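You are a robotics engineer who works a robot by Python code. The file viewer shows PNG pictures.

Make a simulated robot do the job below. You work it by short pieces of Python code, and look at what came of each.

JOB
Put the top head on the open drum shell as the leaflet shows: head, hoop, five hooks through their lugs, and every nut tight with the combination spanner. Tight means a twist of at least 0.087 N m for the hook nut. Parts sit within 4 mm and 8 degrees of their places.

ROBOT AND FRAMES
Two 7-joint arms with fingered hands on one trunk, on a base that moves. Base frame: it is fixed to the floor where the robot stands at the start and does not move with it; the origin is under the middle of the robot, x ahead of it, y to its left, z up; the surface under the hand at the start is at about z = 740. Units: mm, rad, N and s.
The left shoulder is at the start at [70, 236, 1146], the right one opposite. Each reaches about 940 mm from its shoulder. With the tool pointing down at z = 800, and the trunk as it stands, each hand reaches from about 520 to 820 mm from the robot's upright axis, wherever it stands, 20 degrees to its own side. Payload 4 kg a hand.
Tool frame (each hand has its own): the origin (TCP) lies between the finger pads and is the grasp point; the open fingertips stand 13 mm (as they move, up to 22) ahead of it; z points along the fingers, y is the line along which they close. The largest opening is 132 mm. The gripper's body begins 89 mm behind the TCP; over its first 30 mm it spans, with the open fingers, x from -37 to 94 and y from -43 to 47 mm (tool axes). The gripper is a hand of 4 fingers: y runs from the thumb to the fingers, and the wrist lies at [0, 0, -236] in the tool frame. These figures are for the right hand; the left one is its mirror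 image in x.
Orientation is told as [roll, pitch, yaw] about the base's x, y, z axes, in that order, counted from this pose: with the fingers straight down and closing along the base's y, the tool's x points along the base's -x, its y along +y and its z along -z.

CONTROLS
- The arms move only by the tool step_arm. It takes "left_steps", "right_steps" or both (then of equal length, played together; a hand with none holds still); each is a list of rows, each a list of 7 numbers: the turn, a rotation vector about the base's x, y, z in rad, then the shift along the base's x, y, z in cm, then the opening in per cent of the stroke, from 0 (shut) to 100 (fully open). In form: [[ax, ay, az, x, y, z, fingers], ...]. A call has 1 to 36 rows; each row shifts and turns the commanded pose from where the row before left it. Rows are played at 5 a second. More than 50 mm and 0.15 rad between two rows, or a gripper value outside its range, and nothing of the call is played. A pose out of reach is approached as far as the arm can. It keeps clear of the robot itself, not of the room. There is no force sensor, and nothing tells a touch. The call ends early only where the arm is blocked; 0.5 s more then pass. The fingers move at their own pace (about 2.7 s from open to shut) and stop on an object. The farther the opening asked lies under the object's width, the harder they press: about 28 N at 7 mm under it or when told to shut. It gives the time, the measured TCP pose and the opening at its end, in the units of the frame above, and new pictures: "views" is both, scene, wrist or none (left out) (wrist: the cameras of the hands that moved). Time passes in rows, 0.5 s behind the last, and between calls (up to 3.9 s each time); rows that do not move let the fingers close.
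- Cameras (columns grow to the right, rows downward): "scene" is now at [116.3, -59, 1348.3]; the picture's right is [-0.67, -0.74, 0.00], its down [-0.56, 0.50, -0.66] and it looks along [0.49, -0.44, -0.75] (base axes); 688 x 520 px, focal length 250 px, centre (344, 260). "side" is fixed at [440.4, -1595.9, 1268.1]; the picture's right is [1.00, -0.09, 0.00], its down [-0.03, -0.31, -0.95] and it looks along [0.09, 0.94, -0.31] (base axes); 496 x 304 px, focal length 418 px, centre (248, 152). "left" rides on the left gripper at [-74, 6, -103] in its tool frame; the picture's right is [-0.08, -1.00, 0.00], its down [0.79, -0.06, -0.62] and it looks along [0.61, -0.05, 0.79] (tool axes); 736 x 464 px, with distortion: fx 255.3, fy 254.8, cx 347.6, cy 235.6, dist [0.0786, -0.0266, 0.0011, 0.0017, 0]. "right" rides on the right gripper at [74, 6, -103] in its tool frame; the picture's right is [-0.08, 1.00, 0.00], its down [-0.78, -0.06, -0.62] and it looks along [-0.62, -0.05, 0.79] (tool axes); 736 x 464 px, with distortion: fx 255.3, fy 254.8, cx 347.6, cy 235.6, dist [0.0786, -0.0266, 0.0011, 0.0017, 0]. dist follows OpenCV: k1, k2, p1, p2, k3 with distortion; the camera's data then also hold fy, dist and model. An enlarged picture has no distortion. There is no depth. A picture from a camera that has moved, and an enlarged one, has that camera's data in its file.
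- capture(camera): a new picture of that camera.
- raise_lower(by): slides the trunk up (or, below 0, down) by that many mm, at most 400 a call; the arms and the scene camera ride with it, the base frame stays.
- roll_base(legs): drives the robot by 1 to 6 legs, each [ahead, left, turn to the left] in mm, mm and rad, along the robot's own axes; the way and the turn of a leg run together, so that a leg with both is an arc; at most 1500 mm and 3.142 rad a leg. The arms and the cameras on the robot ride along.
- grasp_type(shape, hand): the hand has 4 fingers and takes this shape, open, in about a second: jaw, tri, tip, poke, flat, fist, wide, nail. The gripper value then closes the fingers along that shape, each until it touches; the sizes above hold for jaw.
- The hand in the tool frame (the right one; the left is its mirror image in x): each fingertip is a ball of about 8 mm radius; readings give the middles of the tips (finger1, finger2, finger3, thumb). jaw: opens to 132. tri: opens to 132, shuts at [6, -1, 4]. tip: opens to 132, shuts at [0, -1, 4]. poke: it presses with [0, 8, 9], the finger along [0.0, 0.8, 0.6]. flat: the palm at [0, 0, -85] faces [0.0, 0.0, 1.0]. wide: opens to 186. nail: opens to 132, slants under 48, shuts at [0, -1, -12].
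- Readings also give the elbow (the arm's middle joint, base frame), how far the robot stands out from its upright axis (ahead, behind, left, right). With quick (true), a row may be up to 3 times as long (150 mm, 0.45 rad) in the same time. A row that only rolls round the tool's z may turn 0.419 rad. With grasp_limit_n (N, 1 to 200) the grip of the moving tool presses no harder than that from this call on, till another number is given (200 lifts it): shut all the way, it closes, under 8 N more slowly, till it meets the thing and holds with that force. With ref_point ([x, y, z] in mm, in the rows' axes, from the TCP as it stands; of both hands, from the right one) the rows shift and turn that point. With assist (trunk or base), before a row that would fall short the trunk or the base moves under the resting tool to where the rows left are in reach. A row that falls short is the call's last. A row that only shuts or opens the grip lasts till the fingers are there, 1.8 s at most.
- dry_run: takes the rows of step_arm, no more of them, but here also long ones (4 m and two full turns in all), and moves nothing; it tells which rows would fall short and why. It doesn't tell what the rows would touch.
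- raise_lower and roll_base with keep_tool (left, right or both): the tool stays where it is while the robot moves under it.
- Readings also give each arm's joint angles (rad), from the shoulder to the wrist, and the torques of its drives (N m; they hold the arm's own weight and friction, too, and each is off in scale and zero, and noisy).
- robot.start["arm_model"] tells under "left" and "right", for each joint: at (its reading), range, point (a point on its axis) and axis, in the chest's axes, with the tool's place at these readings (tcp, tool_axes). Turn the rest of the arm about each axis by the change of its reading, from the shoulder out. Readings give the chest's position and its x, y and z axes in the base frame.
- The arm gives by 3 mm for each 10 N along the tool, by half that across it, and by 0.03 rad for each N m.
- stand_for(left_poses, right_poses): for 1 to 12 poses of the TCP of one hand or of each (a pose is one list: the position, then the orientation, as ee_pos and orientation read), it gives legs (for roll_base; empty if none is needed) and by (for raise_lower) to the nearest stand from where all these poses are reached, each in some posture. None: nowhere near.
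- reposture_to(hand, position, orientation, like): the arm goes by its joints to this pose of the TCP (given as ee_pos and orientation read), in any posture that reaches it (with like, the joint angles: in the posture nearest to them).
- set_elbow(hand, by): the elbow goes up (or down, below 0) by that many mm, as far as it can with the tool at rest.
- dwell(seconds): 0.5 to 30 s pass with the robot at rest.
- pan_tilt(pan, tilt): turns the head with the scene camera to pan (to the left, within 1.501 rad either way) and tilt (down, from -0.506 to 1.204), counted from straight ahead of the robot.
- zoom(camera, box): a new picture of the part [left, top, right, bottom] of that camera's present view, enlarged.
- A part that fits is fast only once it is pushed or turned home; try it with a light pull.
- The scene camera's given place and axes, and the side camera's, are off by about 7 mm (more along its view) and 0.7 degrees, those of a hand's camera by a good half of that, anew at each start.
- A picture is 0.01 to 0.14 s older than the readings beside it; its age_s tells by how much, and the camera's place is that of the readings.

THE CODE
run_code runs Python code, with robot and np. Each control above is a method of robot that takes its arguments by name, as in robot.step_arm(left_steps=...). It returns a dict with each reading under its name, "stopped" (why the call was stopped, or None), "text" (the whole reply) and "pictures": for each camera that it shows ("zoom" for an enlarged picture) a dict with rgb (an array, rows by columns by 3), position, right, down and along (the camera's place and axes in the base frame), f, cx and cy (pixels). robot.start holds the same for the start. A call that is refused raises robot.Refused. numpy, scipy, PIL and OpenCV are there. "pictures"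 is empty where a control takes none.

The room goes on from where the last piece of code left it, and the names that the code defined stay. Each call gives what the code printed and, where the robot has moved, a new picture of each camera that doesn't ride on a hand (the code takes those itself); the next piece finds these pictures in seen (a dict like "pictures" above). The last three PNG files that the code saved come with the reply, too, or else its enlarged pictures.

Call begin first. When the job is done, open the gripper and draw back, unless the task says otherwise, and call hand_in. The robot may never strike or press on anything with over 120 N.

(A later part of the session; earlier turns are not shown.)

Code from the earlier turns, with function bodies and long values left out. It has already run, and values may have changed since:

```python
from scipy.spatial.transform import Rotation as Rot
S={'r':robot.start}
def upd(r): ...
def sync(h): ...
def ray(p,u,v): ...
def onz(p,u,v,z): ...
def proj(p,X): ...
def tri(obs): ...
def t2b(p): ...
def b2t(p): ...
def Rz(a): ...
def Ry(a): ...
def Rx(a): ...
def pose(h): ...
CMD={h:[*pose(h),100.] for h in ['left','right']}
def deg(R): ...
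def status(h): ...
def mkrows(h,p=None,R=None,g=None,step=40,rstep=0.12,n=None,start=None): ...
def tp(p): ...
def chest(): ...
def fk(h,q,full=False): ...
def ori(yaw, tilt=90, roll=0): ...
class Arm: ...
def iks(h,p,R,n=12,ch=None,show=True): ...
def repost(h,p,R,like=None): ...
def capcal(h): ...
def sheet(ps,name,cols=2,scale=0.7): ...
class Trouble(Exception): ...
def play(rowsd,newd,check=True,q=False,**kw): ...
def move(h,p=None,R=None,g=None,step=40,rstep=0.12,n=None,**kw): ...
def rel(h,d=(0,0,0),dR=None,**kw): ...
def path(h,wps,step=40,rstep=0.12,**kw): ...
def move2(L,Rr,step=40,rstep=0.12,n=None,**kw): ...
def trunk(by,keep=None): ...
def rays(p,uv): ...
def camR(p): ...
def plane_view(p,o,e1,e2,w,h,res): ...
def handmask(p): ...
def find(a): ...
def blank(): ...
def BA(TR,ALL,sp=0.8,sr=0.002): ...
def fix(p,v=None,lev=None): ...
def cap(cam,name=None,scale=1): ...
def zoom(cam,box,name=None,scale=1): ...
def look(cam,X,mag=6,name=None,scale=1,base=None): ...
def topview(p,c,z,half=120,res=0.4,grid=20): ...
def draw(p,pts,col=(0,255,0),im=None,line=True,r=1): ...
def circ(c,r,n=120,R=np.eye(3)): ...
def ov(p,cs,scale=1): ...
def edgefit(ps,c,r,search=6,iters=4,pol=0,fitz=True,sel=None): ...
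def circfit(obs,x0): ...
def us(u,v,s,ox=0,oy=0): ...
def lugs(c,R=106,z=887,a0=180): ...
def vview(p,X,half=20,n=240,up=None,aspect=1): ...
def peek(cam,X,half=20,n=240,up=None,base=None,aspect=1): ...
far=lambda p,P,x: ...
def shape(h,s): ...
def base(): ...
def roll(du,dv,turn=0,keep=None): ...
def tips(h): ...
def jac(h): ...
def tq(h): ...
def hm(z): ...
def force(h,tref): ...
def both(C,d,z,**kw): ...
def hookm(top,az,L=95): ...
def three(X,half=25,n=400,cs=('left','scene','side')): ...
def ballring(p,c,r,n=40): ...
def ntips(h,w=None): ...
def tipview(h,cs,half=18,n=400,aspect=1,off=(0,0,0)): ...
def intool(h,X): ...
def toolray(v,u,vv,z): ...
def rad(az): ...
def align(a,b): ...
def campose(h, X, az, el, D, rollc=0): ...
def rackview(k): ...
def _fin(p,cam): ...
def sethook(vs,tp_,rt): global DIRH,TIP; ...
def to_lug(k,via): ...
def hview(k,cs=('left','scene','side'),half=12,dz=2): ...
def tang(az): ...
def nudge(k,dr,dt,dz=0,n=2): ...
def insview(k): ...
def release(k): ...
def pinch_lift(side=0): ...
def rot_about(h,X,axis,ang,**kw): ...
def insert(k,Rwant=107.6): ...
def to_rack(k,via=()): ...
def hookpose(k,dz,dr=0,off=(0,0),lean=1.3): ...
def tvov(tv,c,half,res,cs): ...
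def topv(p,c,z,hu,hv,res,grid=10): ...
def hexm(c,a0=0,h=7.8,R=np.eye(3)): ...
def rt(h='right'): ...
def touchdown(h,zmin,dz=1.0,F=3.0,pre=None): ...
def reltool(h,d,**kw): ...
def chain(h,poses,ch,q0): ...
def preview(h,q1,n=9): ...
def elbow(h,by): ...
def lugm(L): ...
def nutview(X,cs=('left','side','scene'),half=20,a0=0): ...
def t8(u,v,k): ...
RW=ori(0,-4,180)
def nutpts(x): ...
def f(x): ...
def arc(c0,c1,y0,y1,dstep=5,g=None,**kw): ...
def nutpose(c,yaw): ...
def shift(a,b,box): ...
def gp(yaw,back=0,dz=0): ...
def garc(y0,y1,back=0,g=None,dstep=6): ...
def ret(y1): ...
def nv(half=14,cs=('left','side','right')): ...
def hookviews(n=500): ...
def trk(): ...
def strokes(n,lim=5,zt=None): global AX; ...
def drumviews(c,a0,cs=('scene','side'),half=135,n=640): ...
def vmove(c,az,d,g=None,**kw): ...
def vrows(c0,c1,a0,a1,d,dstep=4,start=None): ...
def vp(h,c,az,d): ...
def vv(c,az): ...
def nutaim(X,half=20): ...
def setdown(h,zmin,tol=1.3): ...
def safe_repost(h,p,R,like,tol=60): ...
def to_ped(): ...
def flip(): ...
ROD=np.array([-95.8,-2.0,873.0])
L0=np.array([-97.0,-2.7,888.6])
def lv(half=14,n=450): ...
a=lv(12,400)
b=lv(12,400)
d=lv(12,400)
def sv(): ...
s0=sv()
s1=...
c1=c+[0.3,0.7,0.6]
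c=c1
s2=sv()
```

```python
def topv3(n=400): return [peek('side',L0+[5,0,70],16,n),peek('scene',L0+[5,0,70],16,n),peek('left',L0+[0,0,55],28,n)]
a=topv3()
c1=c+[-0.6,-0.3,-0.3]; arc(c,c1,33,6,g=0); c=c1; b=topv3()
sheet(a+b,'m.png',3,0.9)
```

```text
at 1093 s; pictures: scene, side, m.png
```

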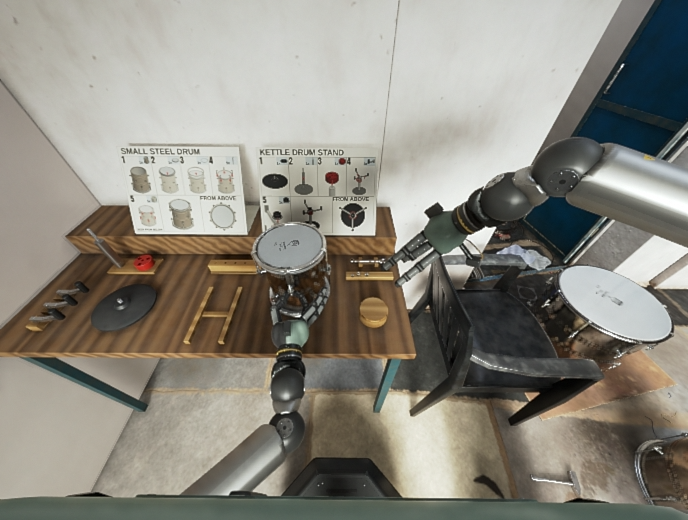

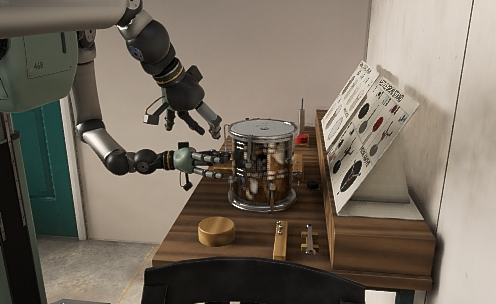

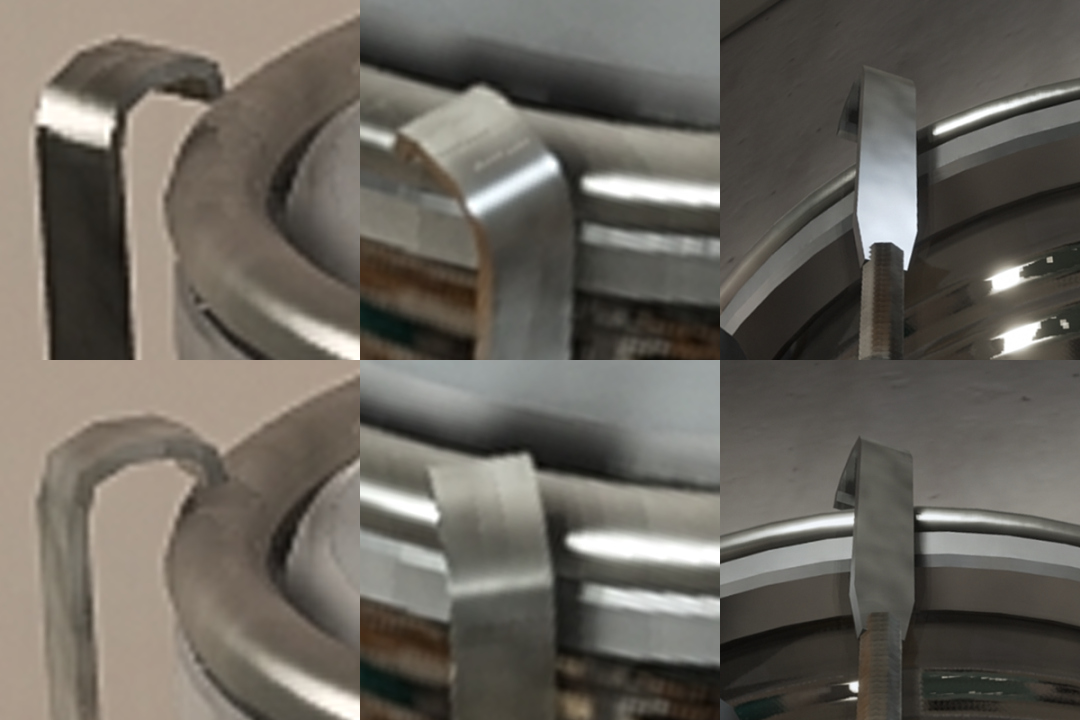

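```python
c1=c+[-1.4,-0.3,0.2]; arc(c,c1,6,-12,g=0); c=c1; b=topv3()
sheet(b+lv(14,400),'m.png',3,0.9)
```

```text
nut [-99.   -1.5 874.1]
at 1094 s; pictures: scene, side, m.png
```

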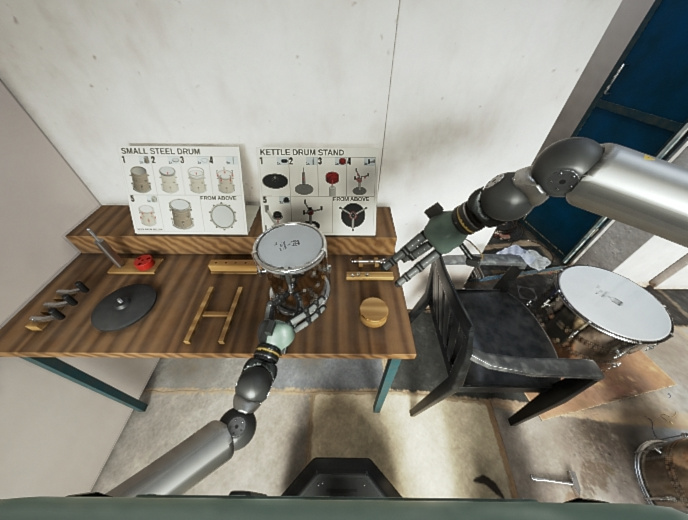

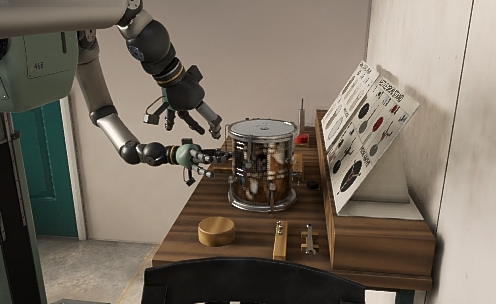

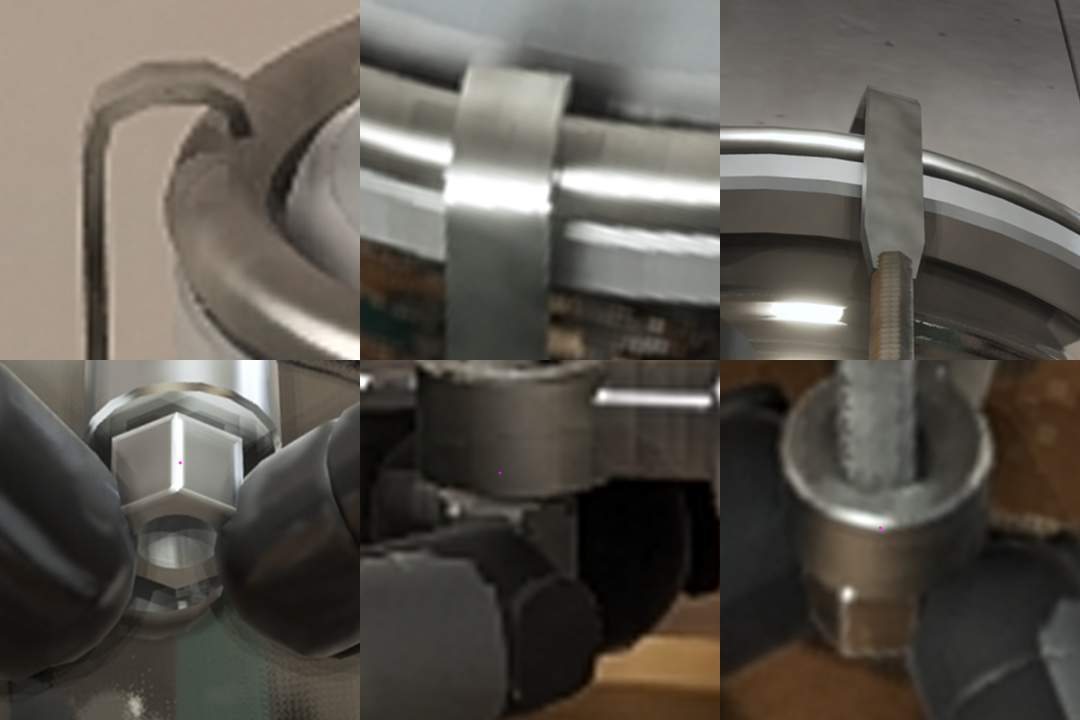

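```python
RW0=RW.copy()
RW=Ry(2.5)@RW0
path('left',[(*nutpose(c,-12),0,3)],q=True); a=topv3()
c=c+[0,0,-2.0]; path('left',[(*nutpose(c,-12),0,2)],q=True); b=topv3()
sheet(a[:2]+b[:2]+lv(14,400)[:2],'m.png',2,0.8)
```

```text
nut [-98.2  -0.4 871. ]
at 1096 s; pictures: scene, side, m.png
```

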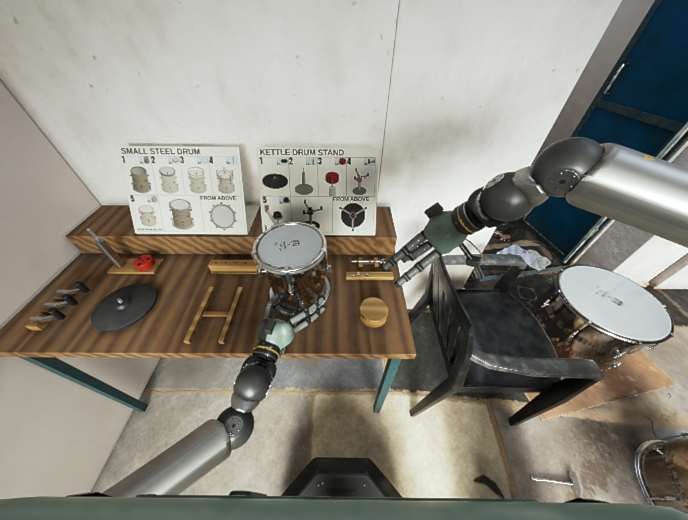

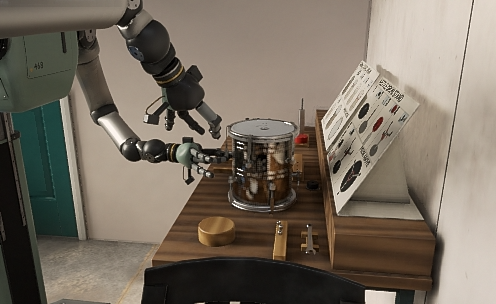

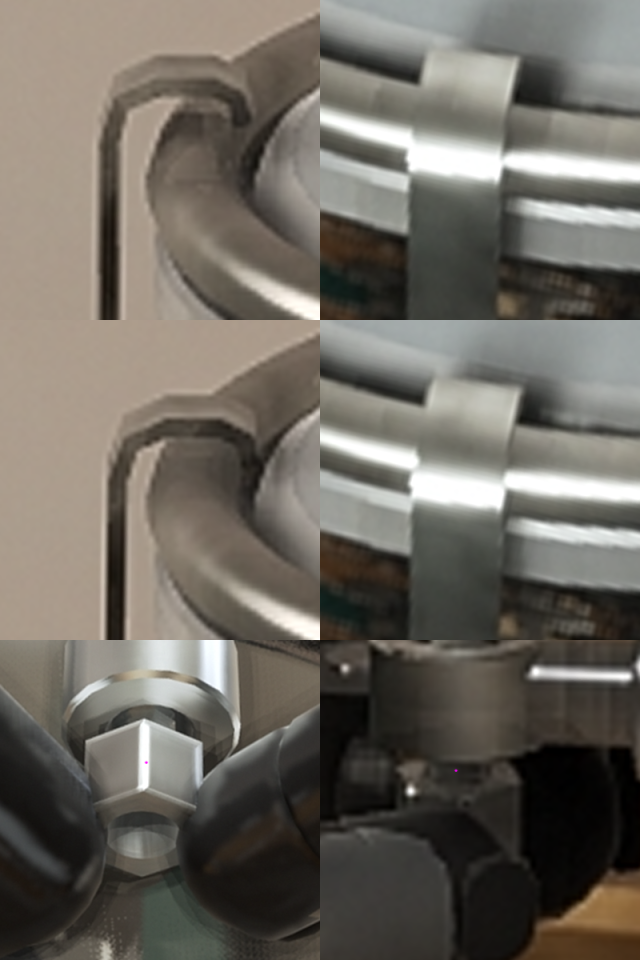

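```python
c1=c+[0.2,0,-1.2]; arc(c,c1,-12,-21,g=0); c=c1; a=topv3()[:2]+lv(14,400)[:2]
c1=c+[0.3,0.5,-0.3]; arc(c,c1,-21,33,g=0); c=c1; b=topv3()[:2]+lv(14,400)[:2]
print(S['r']['left_grip_width'])
sheet(a+b,'m.png',4,0.8)
```

```text
nut [-98.6  -1.3 870.2]
nut [-98.8  -0.8 871.3]
2.8
at 1100 s; pictures: scene, side, m.png
```

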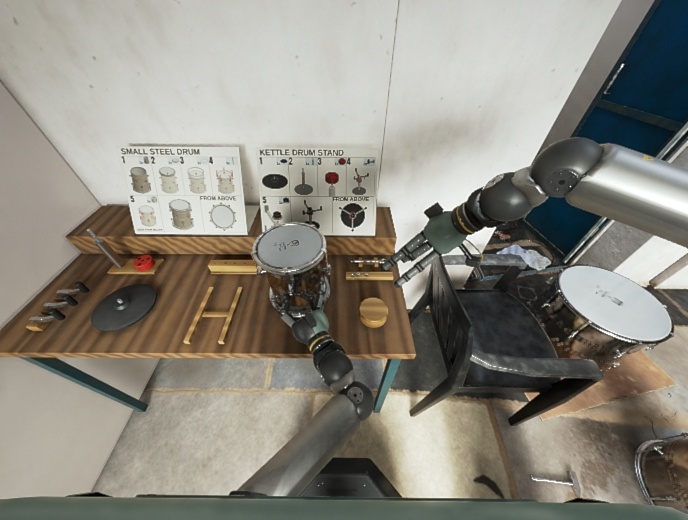

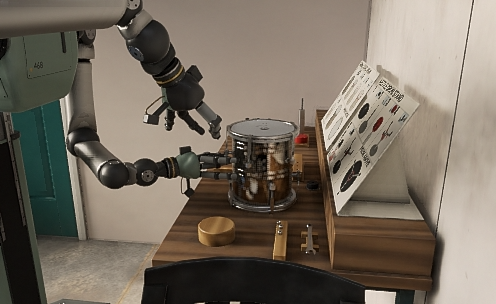

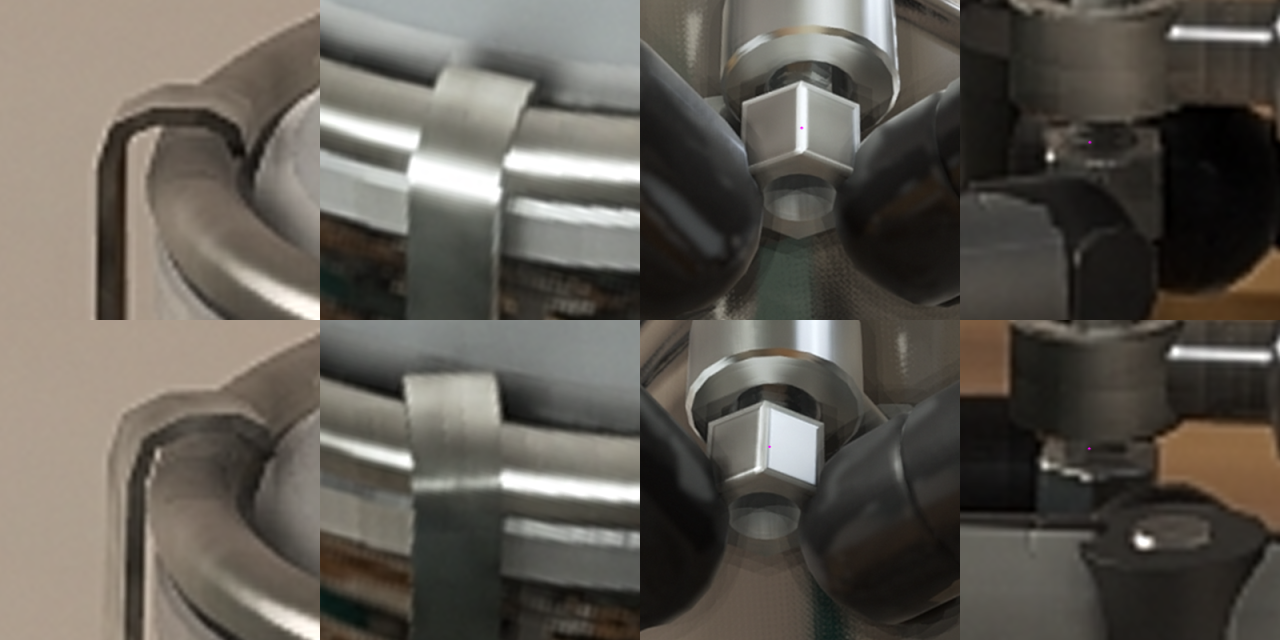

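```python
a=lv(14,400)[:2]
path('left',[(*nutpose(c+[0,0,-1.8],33),0,2)]); b=lv(14,400)[:2]
print(shift(a[1],b[1],(95,140,240,200)))
sheet(a+b,'m.png',4,0.8)
```

```text
nut [-98.8  -0.8 871.3]
left pos [-103.    -4.3  864.6] rpy [-170.2   88.5   42.9] w 0.1 | err [ 0.2 -0.8 -1.3] [0.2 0.2 0.1] g 0 q [ 0.   -0.11 -0.8   1.52  1.38  0.1  -1.62] t 1100.5
nut [-99.6  -0.5 868.2]
Traceback (most recent call last):
  File "code182", line 3, in <module>
    print(shift(a[1],b[1],(95,140,240,200)))
          ~~~~~^^^^^^^^^^^^^^^^^^^^^^^^^^^^
  File "code120", line 9, in shift
    x0,y0,x1,y1=box; g=lambda p: cv2.cvtColor(p['rgb'],cv2.COLOR_RGB2GRAY); r=cv2.matchTemplate(g(b),g(a)[y0:y1,x0:x1],cv2.TM_CCOEFF_NORMED); _,m,_,l=cv2.minMaxLoc(r); return ((np.array(l)-[x0,y0])/a['ppm']).round(2),round(m,2)
                                                                                                ~^^^
  File "code120", line 9, in <lambda>
    x0,y0,x1,y1=box; g=lambda p: cv2.cvtColor(p['rgb'],cv2.COLOR_RGB2GRAY); r=cv2.matchTemplate(g(b),g(a)[y0:y1,x0:x1],cv2.TM_CCOEFF_NORMED); _,m,_,l=cv2.minMaxLoc(r); return ((np.array(l)-[x0,y0])/a['ppm']).round(2),round(m,2)
                                              ~^^^^^^^
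IndexError: only integers, slices (`:`), ellipsis (`...`), numpy.newaxis (`None`) and integer or boolean arrays are valid indices
at 1101 s; pictures: scene, side, 2533_zoom.png, 2535_zoom.png, 2537_zoom.png
```

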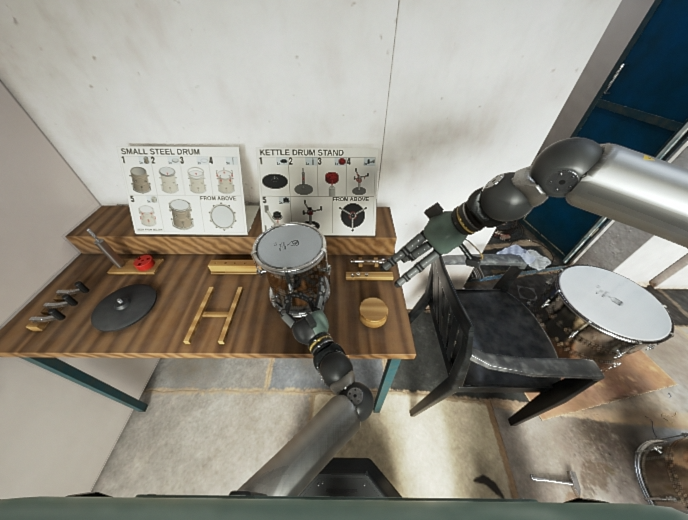

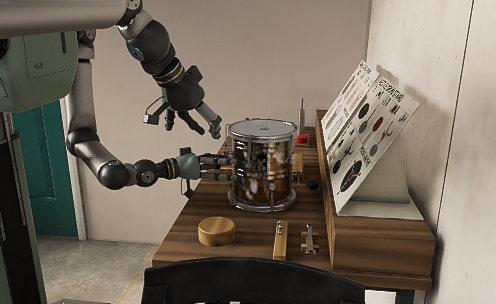

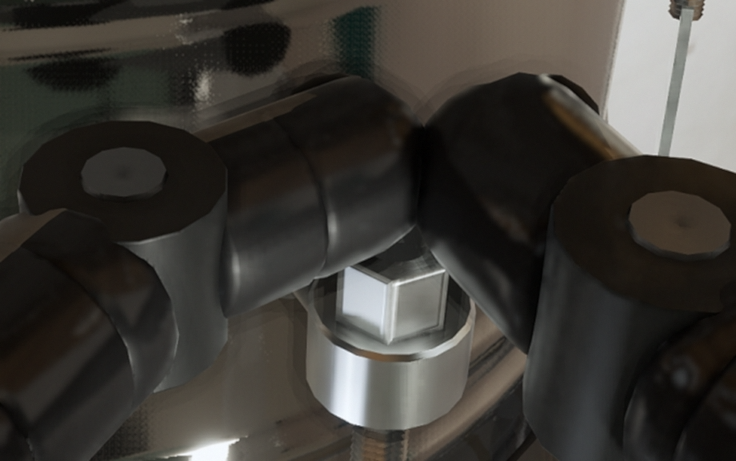

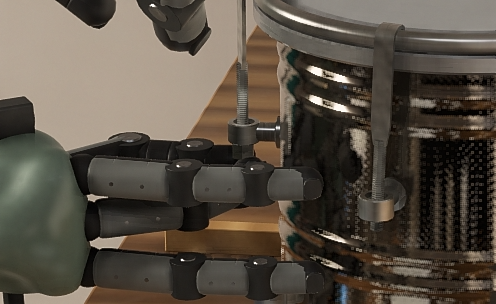

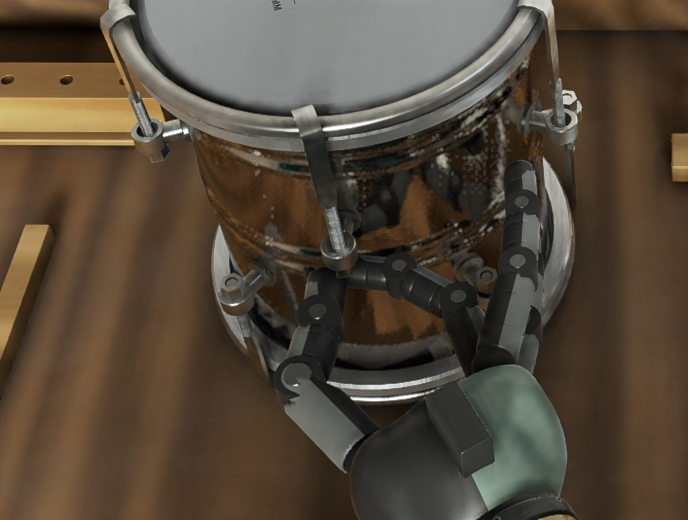

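```python
rel('left',[0,0,-3.5],n=2)
sheet([peek('left',ROD,16,400),peek('side',ROD,16,400)]+topv3(),'m.png',5,0.8)
```

```text
left pos [-102.1   -4.6  861.7] rpy [-172.3   88.4   40.8] w 0.1 | err [ 1.1 -1.  -0.7] [0.2 0.  0.1] g 0 q [ 0.   -0.12 -0.8   1.51  1.37  0.1  -1.61] t 1101.5
at 1102 s; pictures: scene, side, m.png
```

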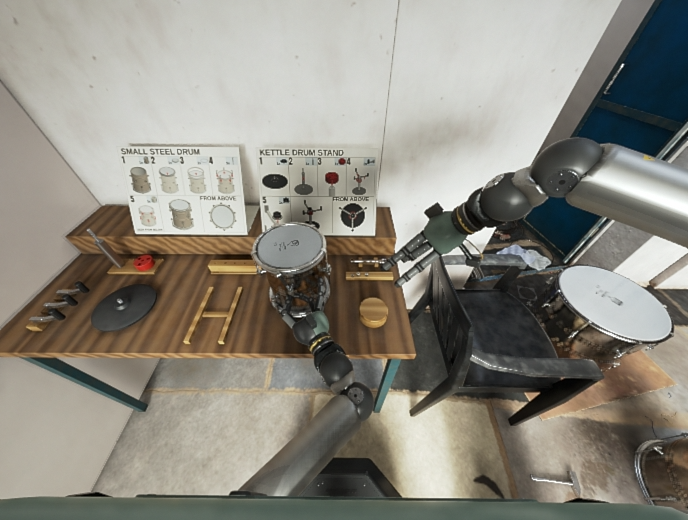

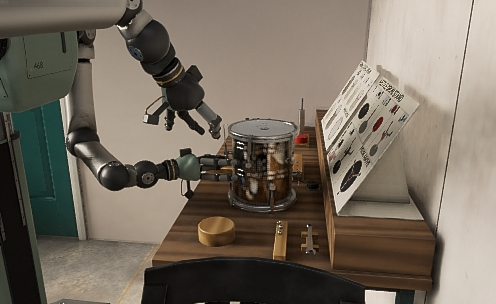

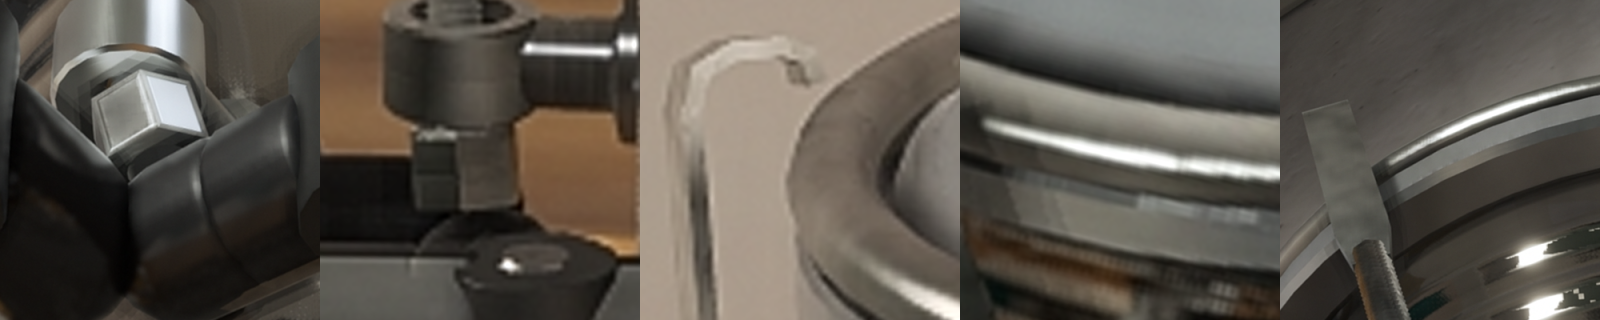

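```python
X=L0+[-3,8,30]
V=[peek(k,X,58,560,aspect=0.7) for k in ('left','side','scene','right')]
sheet([ov(v,[[L0+[0,0,z] for z in range(-20,80,10)]]) for v in V],'m.png',4,1)
```

```text
at 1102 s; pictures: m.png
```

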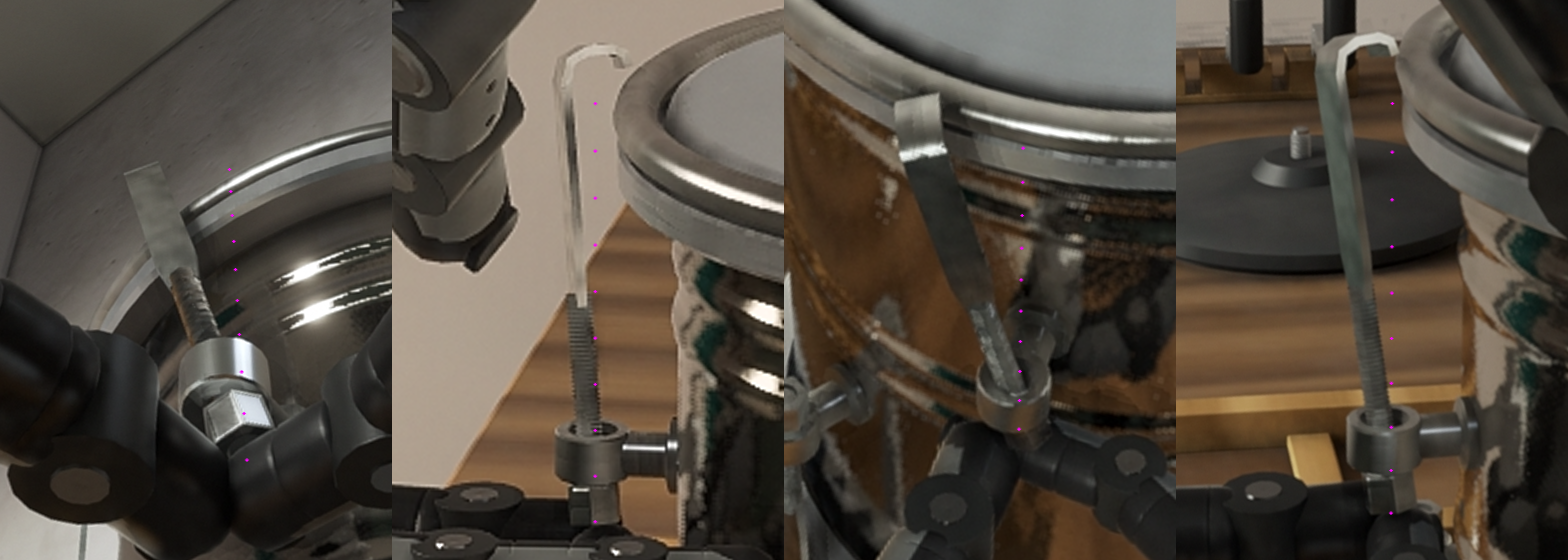

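```python
top=tri([(V[0],143,174),(V[1],174,72),(V[2],138,152),(V[3],156,55)])
nut=tri([(V[0],238,420),(V[1],203,503),(V[3],210,492)])
lug=tri([(V[1],199,431),(V[2],229,384),(V[3],207,417)])
print(top,nut,lug)
W=[peek(k,L0+[0,-1,-12],14,400) for k in ('left','side','right')]
sheet(W,'m.png',3,1)
```

```text
(array([-107.013,   15.323,  961.807]), array([0.821, 1.781, 0.951, 2.164])) (array([-98.109,  -3.344, 873.904]), array([1.733, 1.666, 0.075])) (array([-98.789,  -1.676, 888.508]), array([0.974, 1.737, 1.799]))
at 1102 s; pictures: m.png
```

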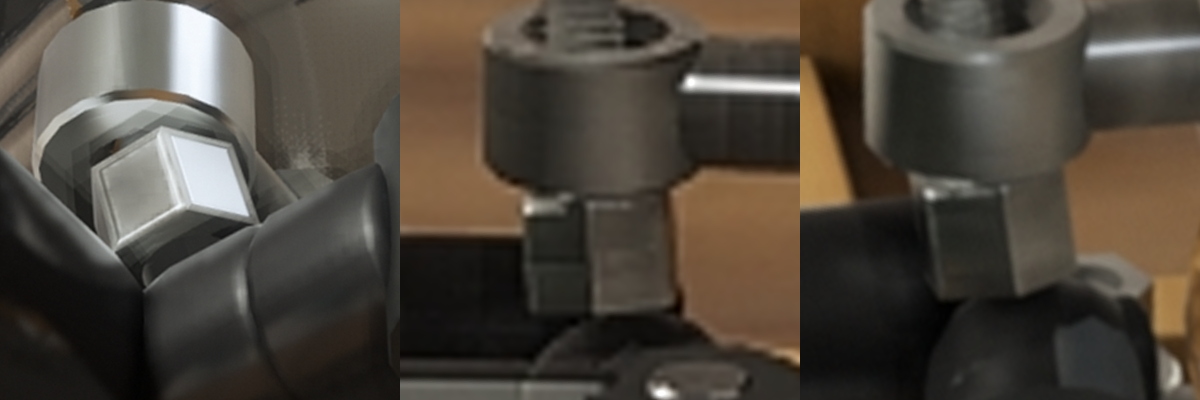

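```python
ax=np.array([-8.9,18.7,88.]); ax/=np.linalg.norm(ax); RLn_=Rot.from_rotvec(np.cross([0,0,1.],ax)/np.linalg.norm(np.cross([0,0,1.],ax))*np.arccos(ax[2])).as_matrix()
N=np.array([-98.6,-3.0,873.9]); NT2=np.array([2.8,-1.4,4.8])
Rt=RLn_@Rz(30)@RW
move('left',g=15,n=4)
move('left',N-Rt@NT2-[0,0,4],Rt,n=5); move('left',N-Rt@NT2,Rt,n=2)
T=ntips('left')
sheet([ov(v,[T,[N]]) for v in [peek(k,N,20,420) for k in ('left','side','scene','right')]],'m.png',4,1)
```

```text
left pos [-102.1   -4.6  861.5] rpy [-171.8   88.5   41.2] w 20.0 | err [ 1.1 -1.  -0.9] [0.2 0.1 0.1] g 15 q [ 0.   -0.12 -0.8   1.51  1.37  0.1  -1.61] t 1103.1
left pos [-100.6   -8.6  867.3] rpy [ 93.   76.7 -57. ] w 20.0 | err [ 1.1 -1.5 -0.2] [ 0.  -0.3 -0.2] g 15 q [-0.04 -0.11 -0.77  1.59  1.28  0.1  -1.43] t 1104.6
left pos [-100.8   -9.1  869.8] rpy [ 93.   76.8 -57. ] w 20.0 | err [ 0.9 -1.9 -1.7] [ 0.1 -0.2 -0.2] g 15 q [-0.04 -0.1  -0.77  1.6   1.28  0.1  -1.44] t 1105.2
at 1105 s; pictures: scene, side, m.png
```

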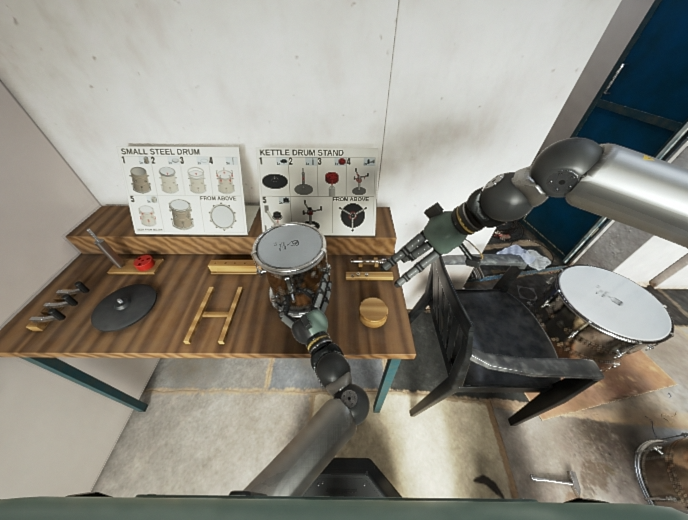

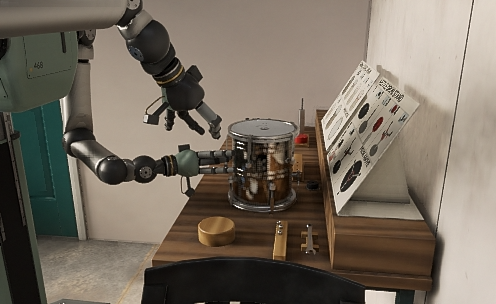

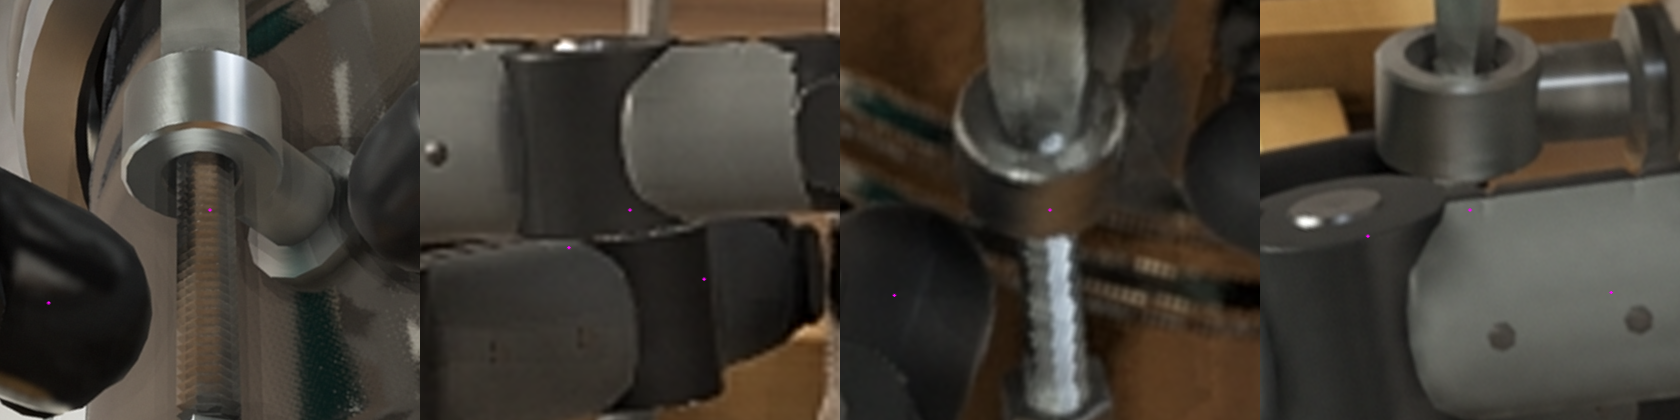

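```python
reltool('left',[0,0,-25],step=10)
RW=RW0.copy()
move('left',[-135,-2,840],RW,step=15)
X=L0+[0,0,-2]
V=[peek(k,X,58,560,aspect=0.7) for k in ('left','side','scene','right')]
sheet([ov(v,[[L0+[0,0,z] for z in range(-50,60,10)]]) for v in V],'m.png',4,1)
```

```text
left pos [-122.1  -20.1  870.3] rpy [ 93.   76.8 -56.9] w 20.0 | err [ 1.2 -0.3 -1. ] [ 0.1 -0.2 -0.1] g 15 q [-0.08 -0.11 -0.82  1.62  1.33  0.12 -1.44] t 1106.3
left pos [-134.1   -4.2  837.4] rpy [-178.4   86.2    1.7] w 20.1 | err [ 0.9 -2.2 -2.6] [0.1 0.2 0.1] g 15 q [-0.18  0.4  -0.85  1.82  0.92  0.08 -1.36] t 1107.7
at 1108 s; pictures: scene, side, m.png
```

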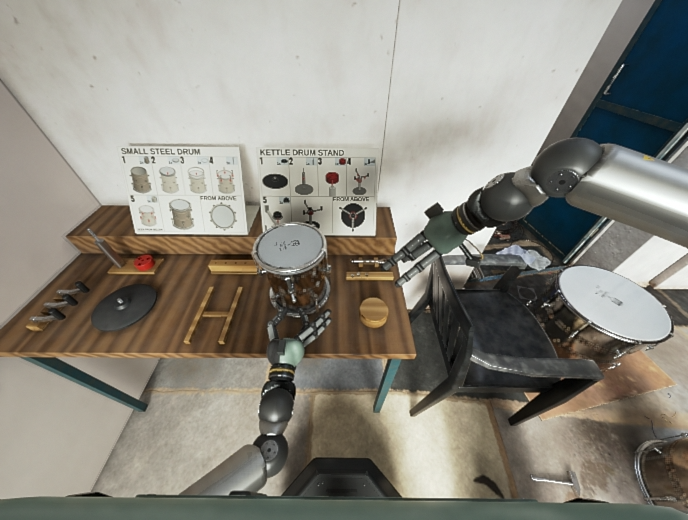

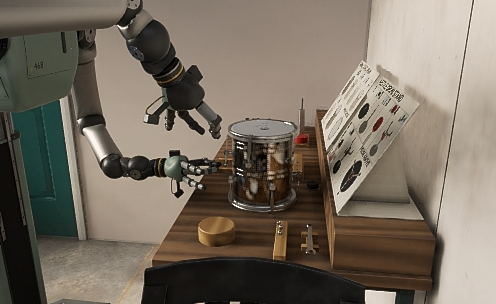

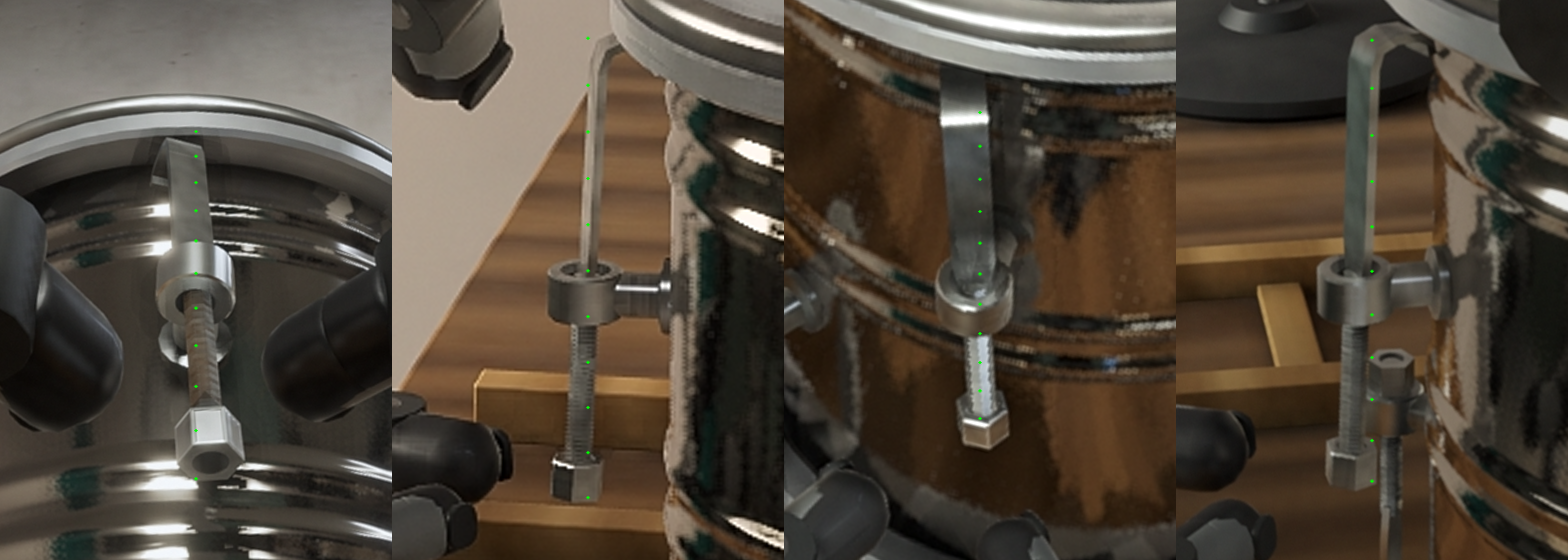

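```python
print(tri([(V[0],210,441),(V[1],186,479),(V[2],198,423),(V[3],174,463)]))
N=np.array([-100.6,-5.0,843.0])
def npose(N,yaw,nt,Rl=np.eye(3)):
    R=Rl@Rz(yaw)@RW; return np.array(N,float)-R@np.array(nt,float),R
path('left',[(*npose(N,12,[1,-1.2,20]),15),(*npose(N,12,[1,-1.2,4.6]),15,4)],step=12)
T=ntips('left'); print(intool('left',N).round(1))
sheet([ov(v,[T,[N]]) for v in [peek(k,N,22,420) for k in ('left','side','scene')]],'m.png',3,1)
```

```text
(array([-100.61 ,   -4.65 ,  843.483]), array([0.707, 1.946, 0.74 , 1.527]))
left pos [-105.6  -10.3  840. ] rpy [-179.7   87.    12.2] w 20.1 | err [-0.8 -3.1 -1.7] [-0.2  1.  -0.1] g 15 q [-0.12  0.18 -0.81  1.7   1.04  0.06 -1.48] t 1109.3
[ 2.7 -4.1  6.1]
at 1109 s; pictures: scene, side, m.png
```

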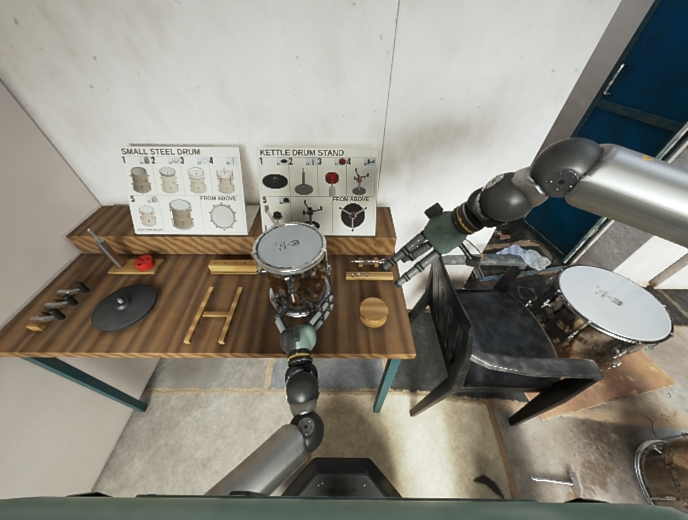

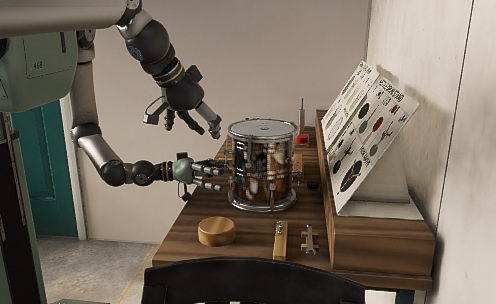

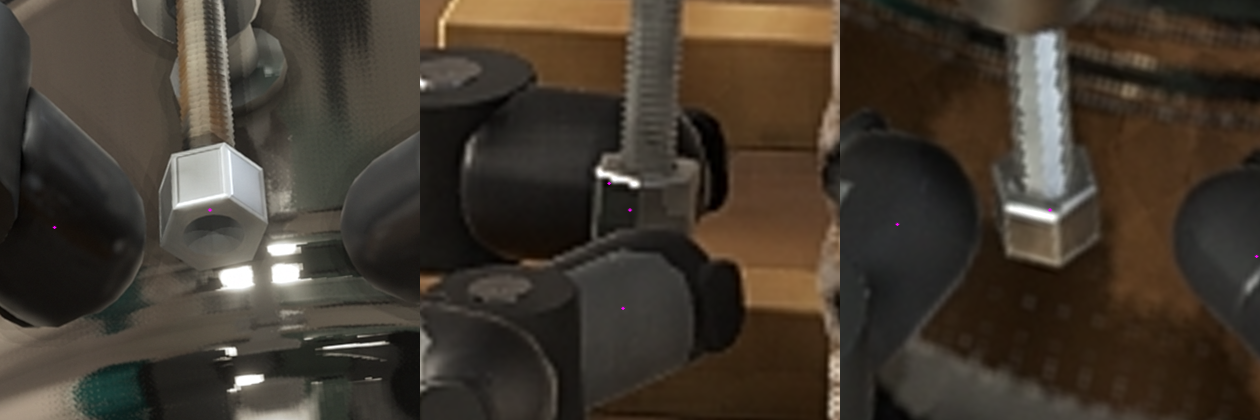

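```python
reltool('left',[1.0,-2.8,1.3],n=2,q=True)
path('left',[(None,None,0,2),(None,None,0,4)],grasp_limit_n=5); print(np.array(S['r']['left_fingertips']).round(1))
def hv(z=0,half=55,n=520,cs=('left','side','scene','right')):
    V=[peek(k,L0+[0,0,z],half,n,aspect=0.7) for k in cs]
    return [ov(v,[[L0+[0,0,zz] for zz in range(-50,90,10)]]) for v in V]
sheet(hv(),'m.png',4,1)
```

```text
left pos [-104.4   -6.   842.9] rpy [176.4  86.6   8.6] w 5.1 | err [-0.2 -1.9  0.1] [-0.3  0.6  0.1] g 0 q [-0.12  0.18 -0.81  1.7   1.04  0.07 -1.48] t 1112.5
[[-23.2  81.6   1.1]
 [ -0.4   9.3   5.3]
 [ 23.5  87.1   0.2]
 [ -0.1 -13.6   3.7]]
at 1112 s; pictures: scene, side, m.png
```

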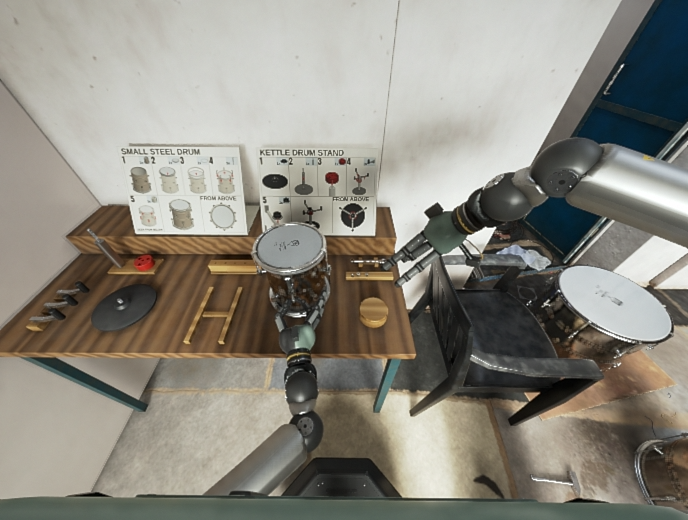

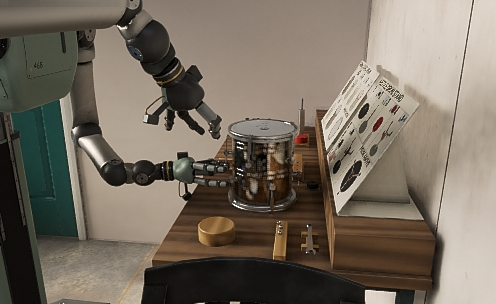

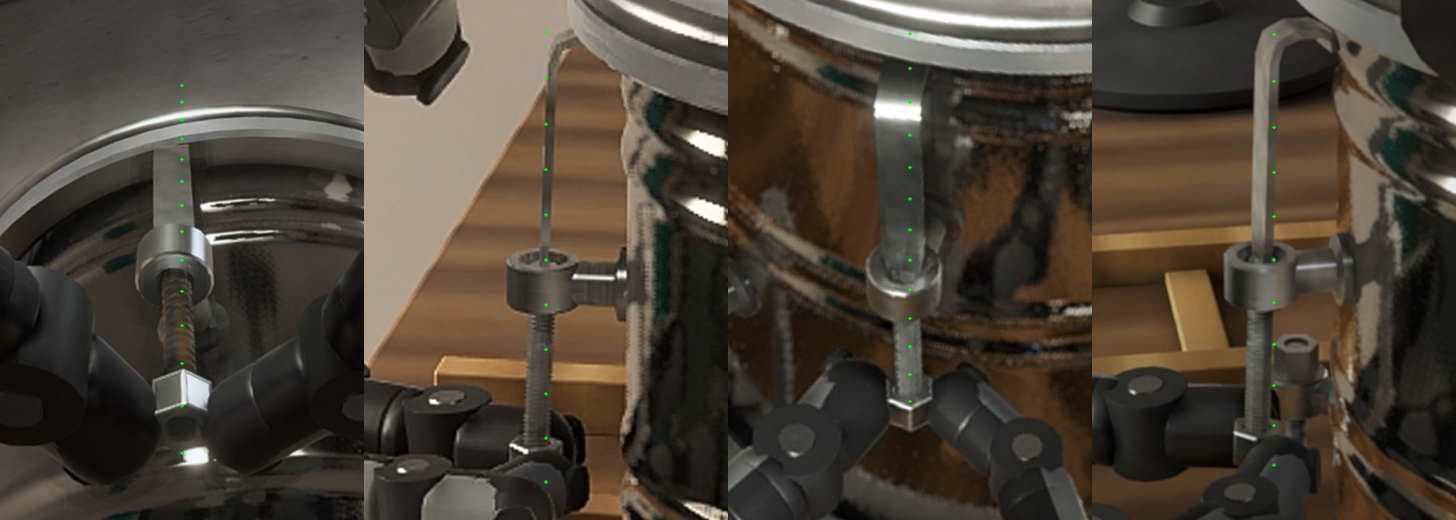

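```python
P=np.array([-98.6,0.9,883.6]); p0,R0h=CMD['left'][0].copy(),CMD['left'][1].copy()
Rfix=Rz(-3)@Rx(1.8)@Ry(-2.2)
def hp(lam,up,tw=0,d=(0,0,0)):
    Rr=Ry(-lam)@Rz(tw); return P+np.array(d)+Rr@(Rfix@(p0-P)+[0,0,up]),Rr@Rfix@R0h
path('left',[(*hp(0,0),0,2),(*hp(6,2),0,4),(*hp(9,5),0,3)])
sheet(hv(20,cs=('left','side','scene','right')),'m.png',4,1)
```

```text
left pos [-111.7  -17.3  854.8] rpy [-165.4   80.1   21.9] w 4.5 | err [-14.7 -14.7   7.6] [ 1.7  6.1 -1.5] g 0 q [-0.12  0.23 -0.82  1.68  0.99  0.18 -1.45] t 1114.7
at 1115 s; pictures: scene, side, m.png
```

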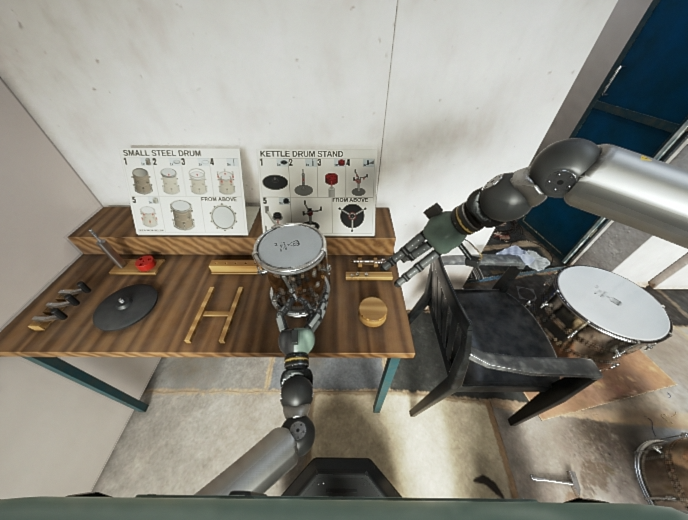

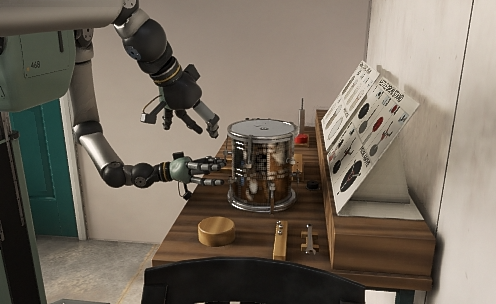

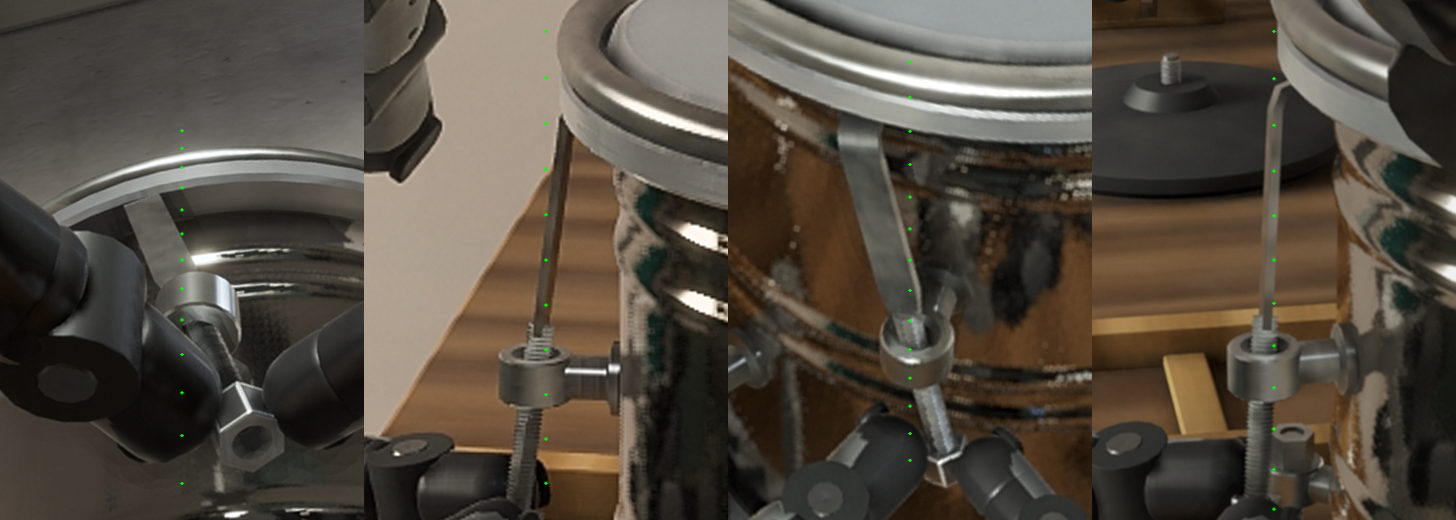

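```python
tb=tq('left'); print(cap('left')['position'])
path('left',[(*hp(4,3),0,2),(*hp(-2.2,1),0,3)])
print('force was about',(-force('left',tb)).round(0))
sheet(hv(20,cs=('left','side','scene','right')),'m.png',4,1)
sheet([peek('side',[-205,-25,765],45,400,aspect=1.5)],'c.png',1,1)
```

```text
[-199.679  -29.126  758.723]
left pos [-103.4   -8.5  849.3] rpy [174.4  85.8   2.7] w 2.6 | err [0. 0. 0.] [0. 0. 0.] g 0.0 q [-0.12  0.24 -0.81  1.74  0.99  0.06 -1.45] t 1115.6
Traceback (most recent call last):
  File "code191", line 2, in <module>
    path('left',[(*hp(4,3),0,2),(*hp(-2.2,1),0,3)])
    ~~~~^^^^^^^^^^^^^^^^^^^^^^^^^^^^^^^^^^^^^^^^^^^
  File "code15", line 33, in path
    return play({h:rows},{h:st},**kw)
  File "code15", line 18, in play
    raise Trouble(str(r['stopped'])+str(extra))
Trouble: stopped in row 3 (left hand): the arm was blocked; the commanded pose is now the measured one{'stopped in row 3 (left hand)': 'the arm was blocked; the commanded pose is now the measured one'}
at 1116 s; pictures: scene, side
```

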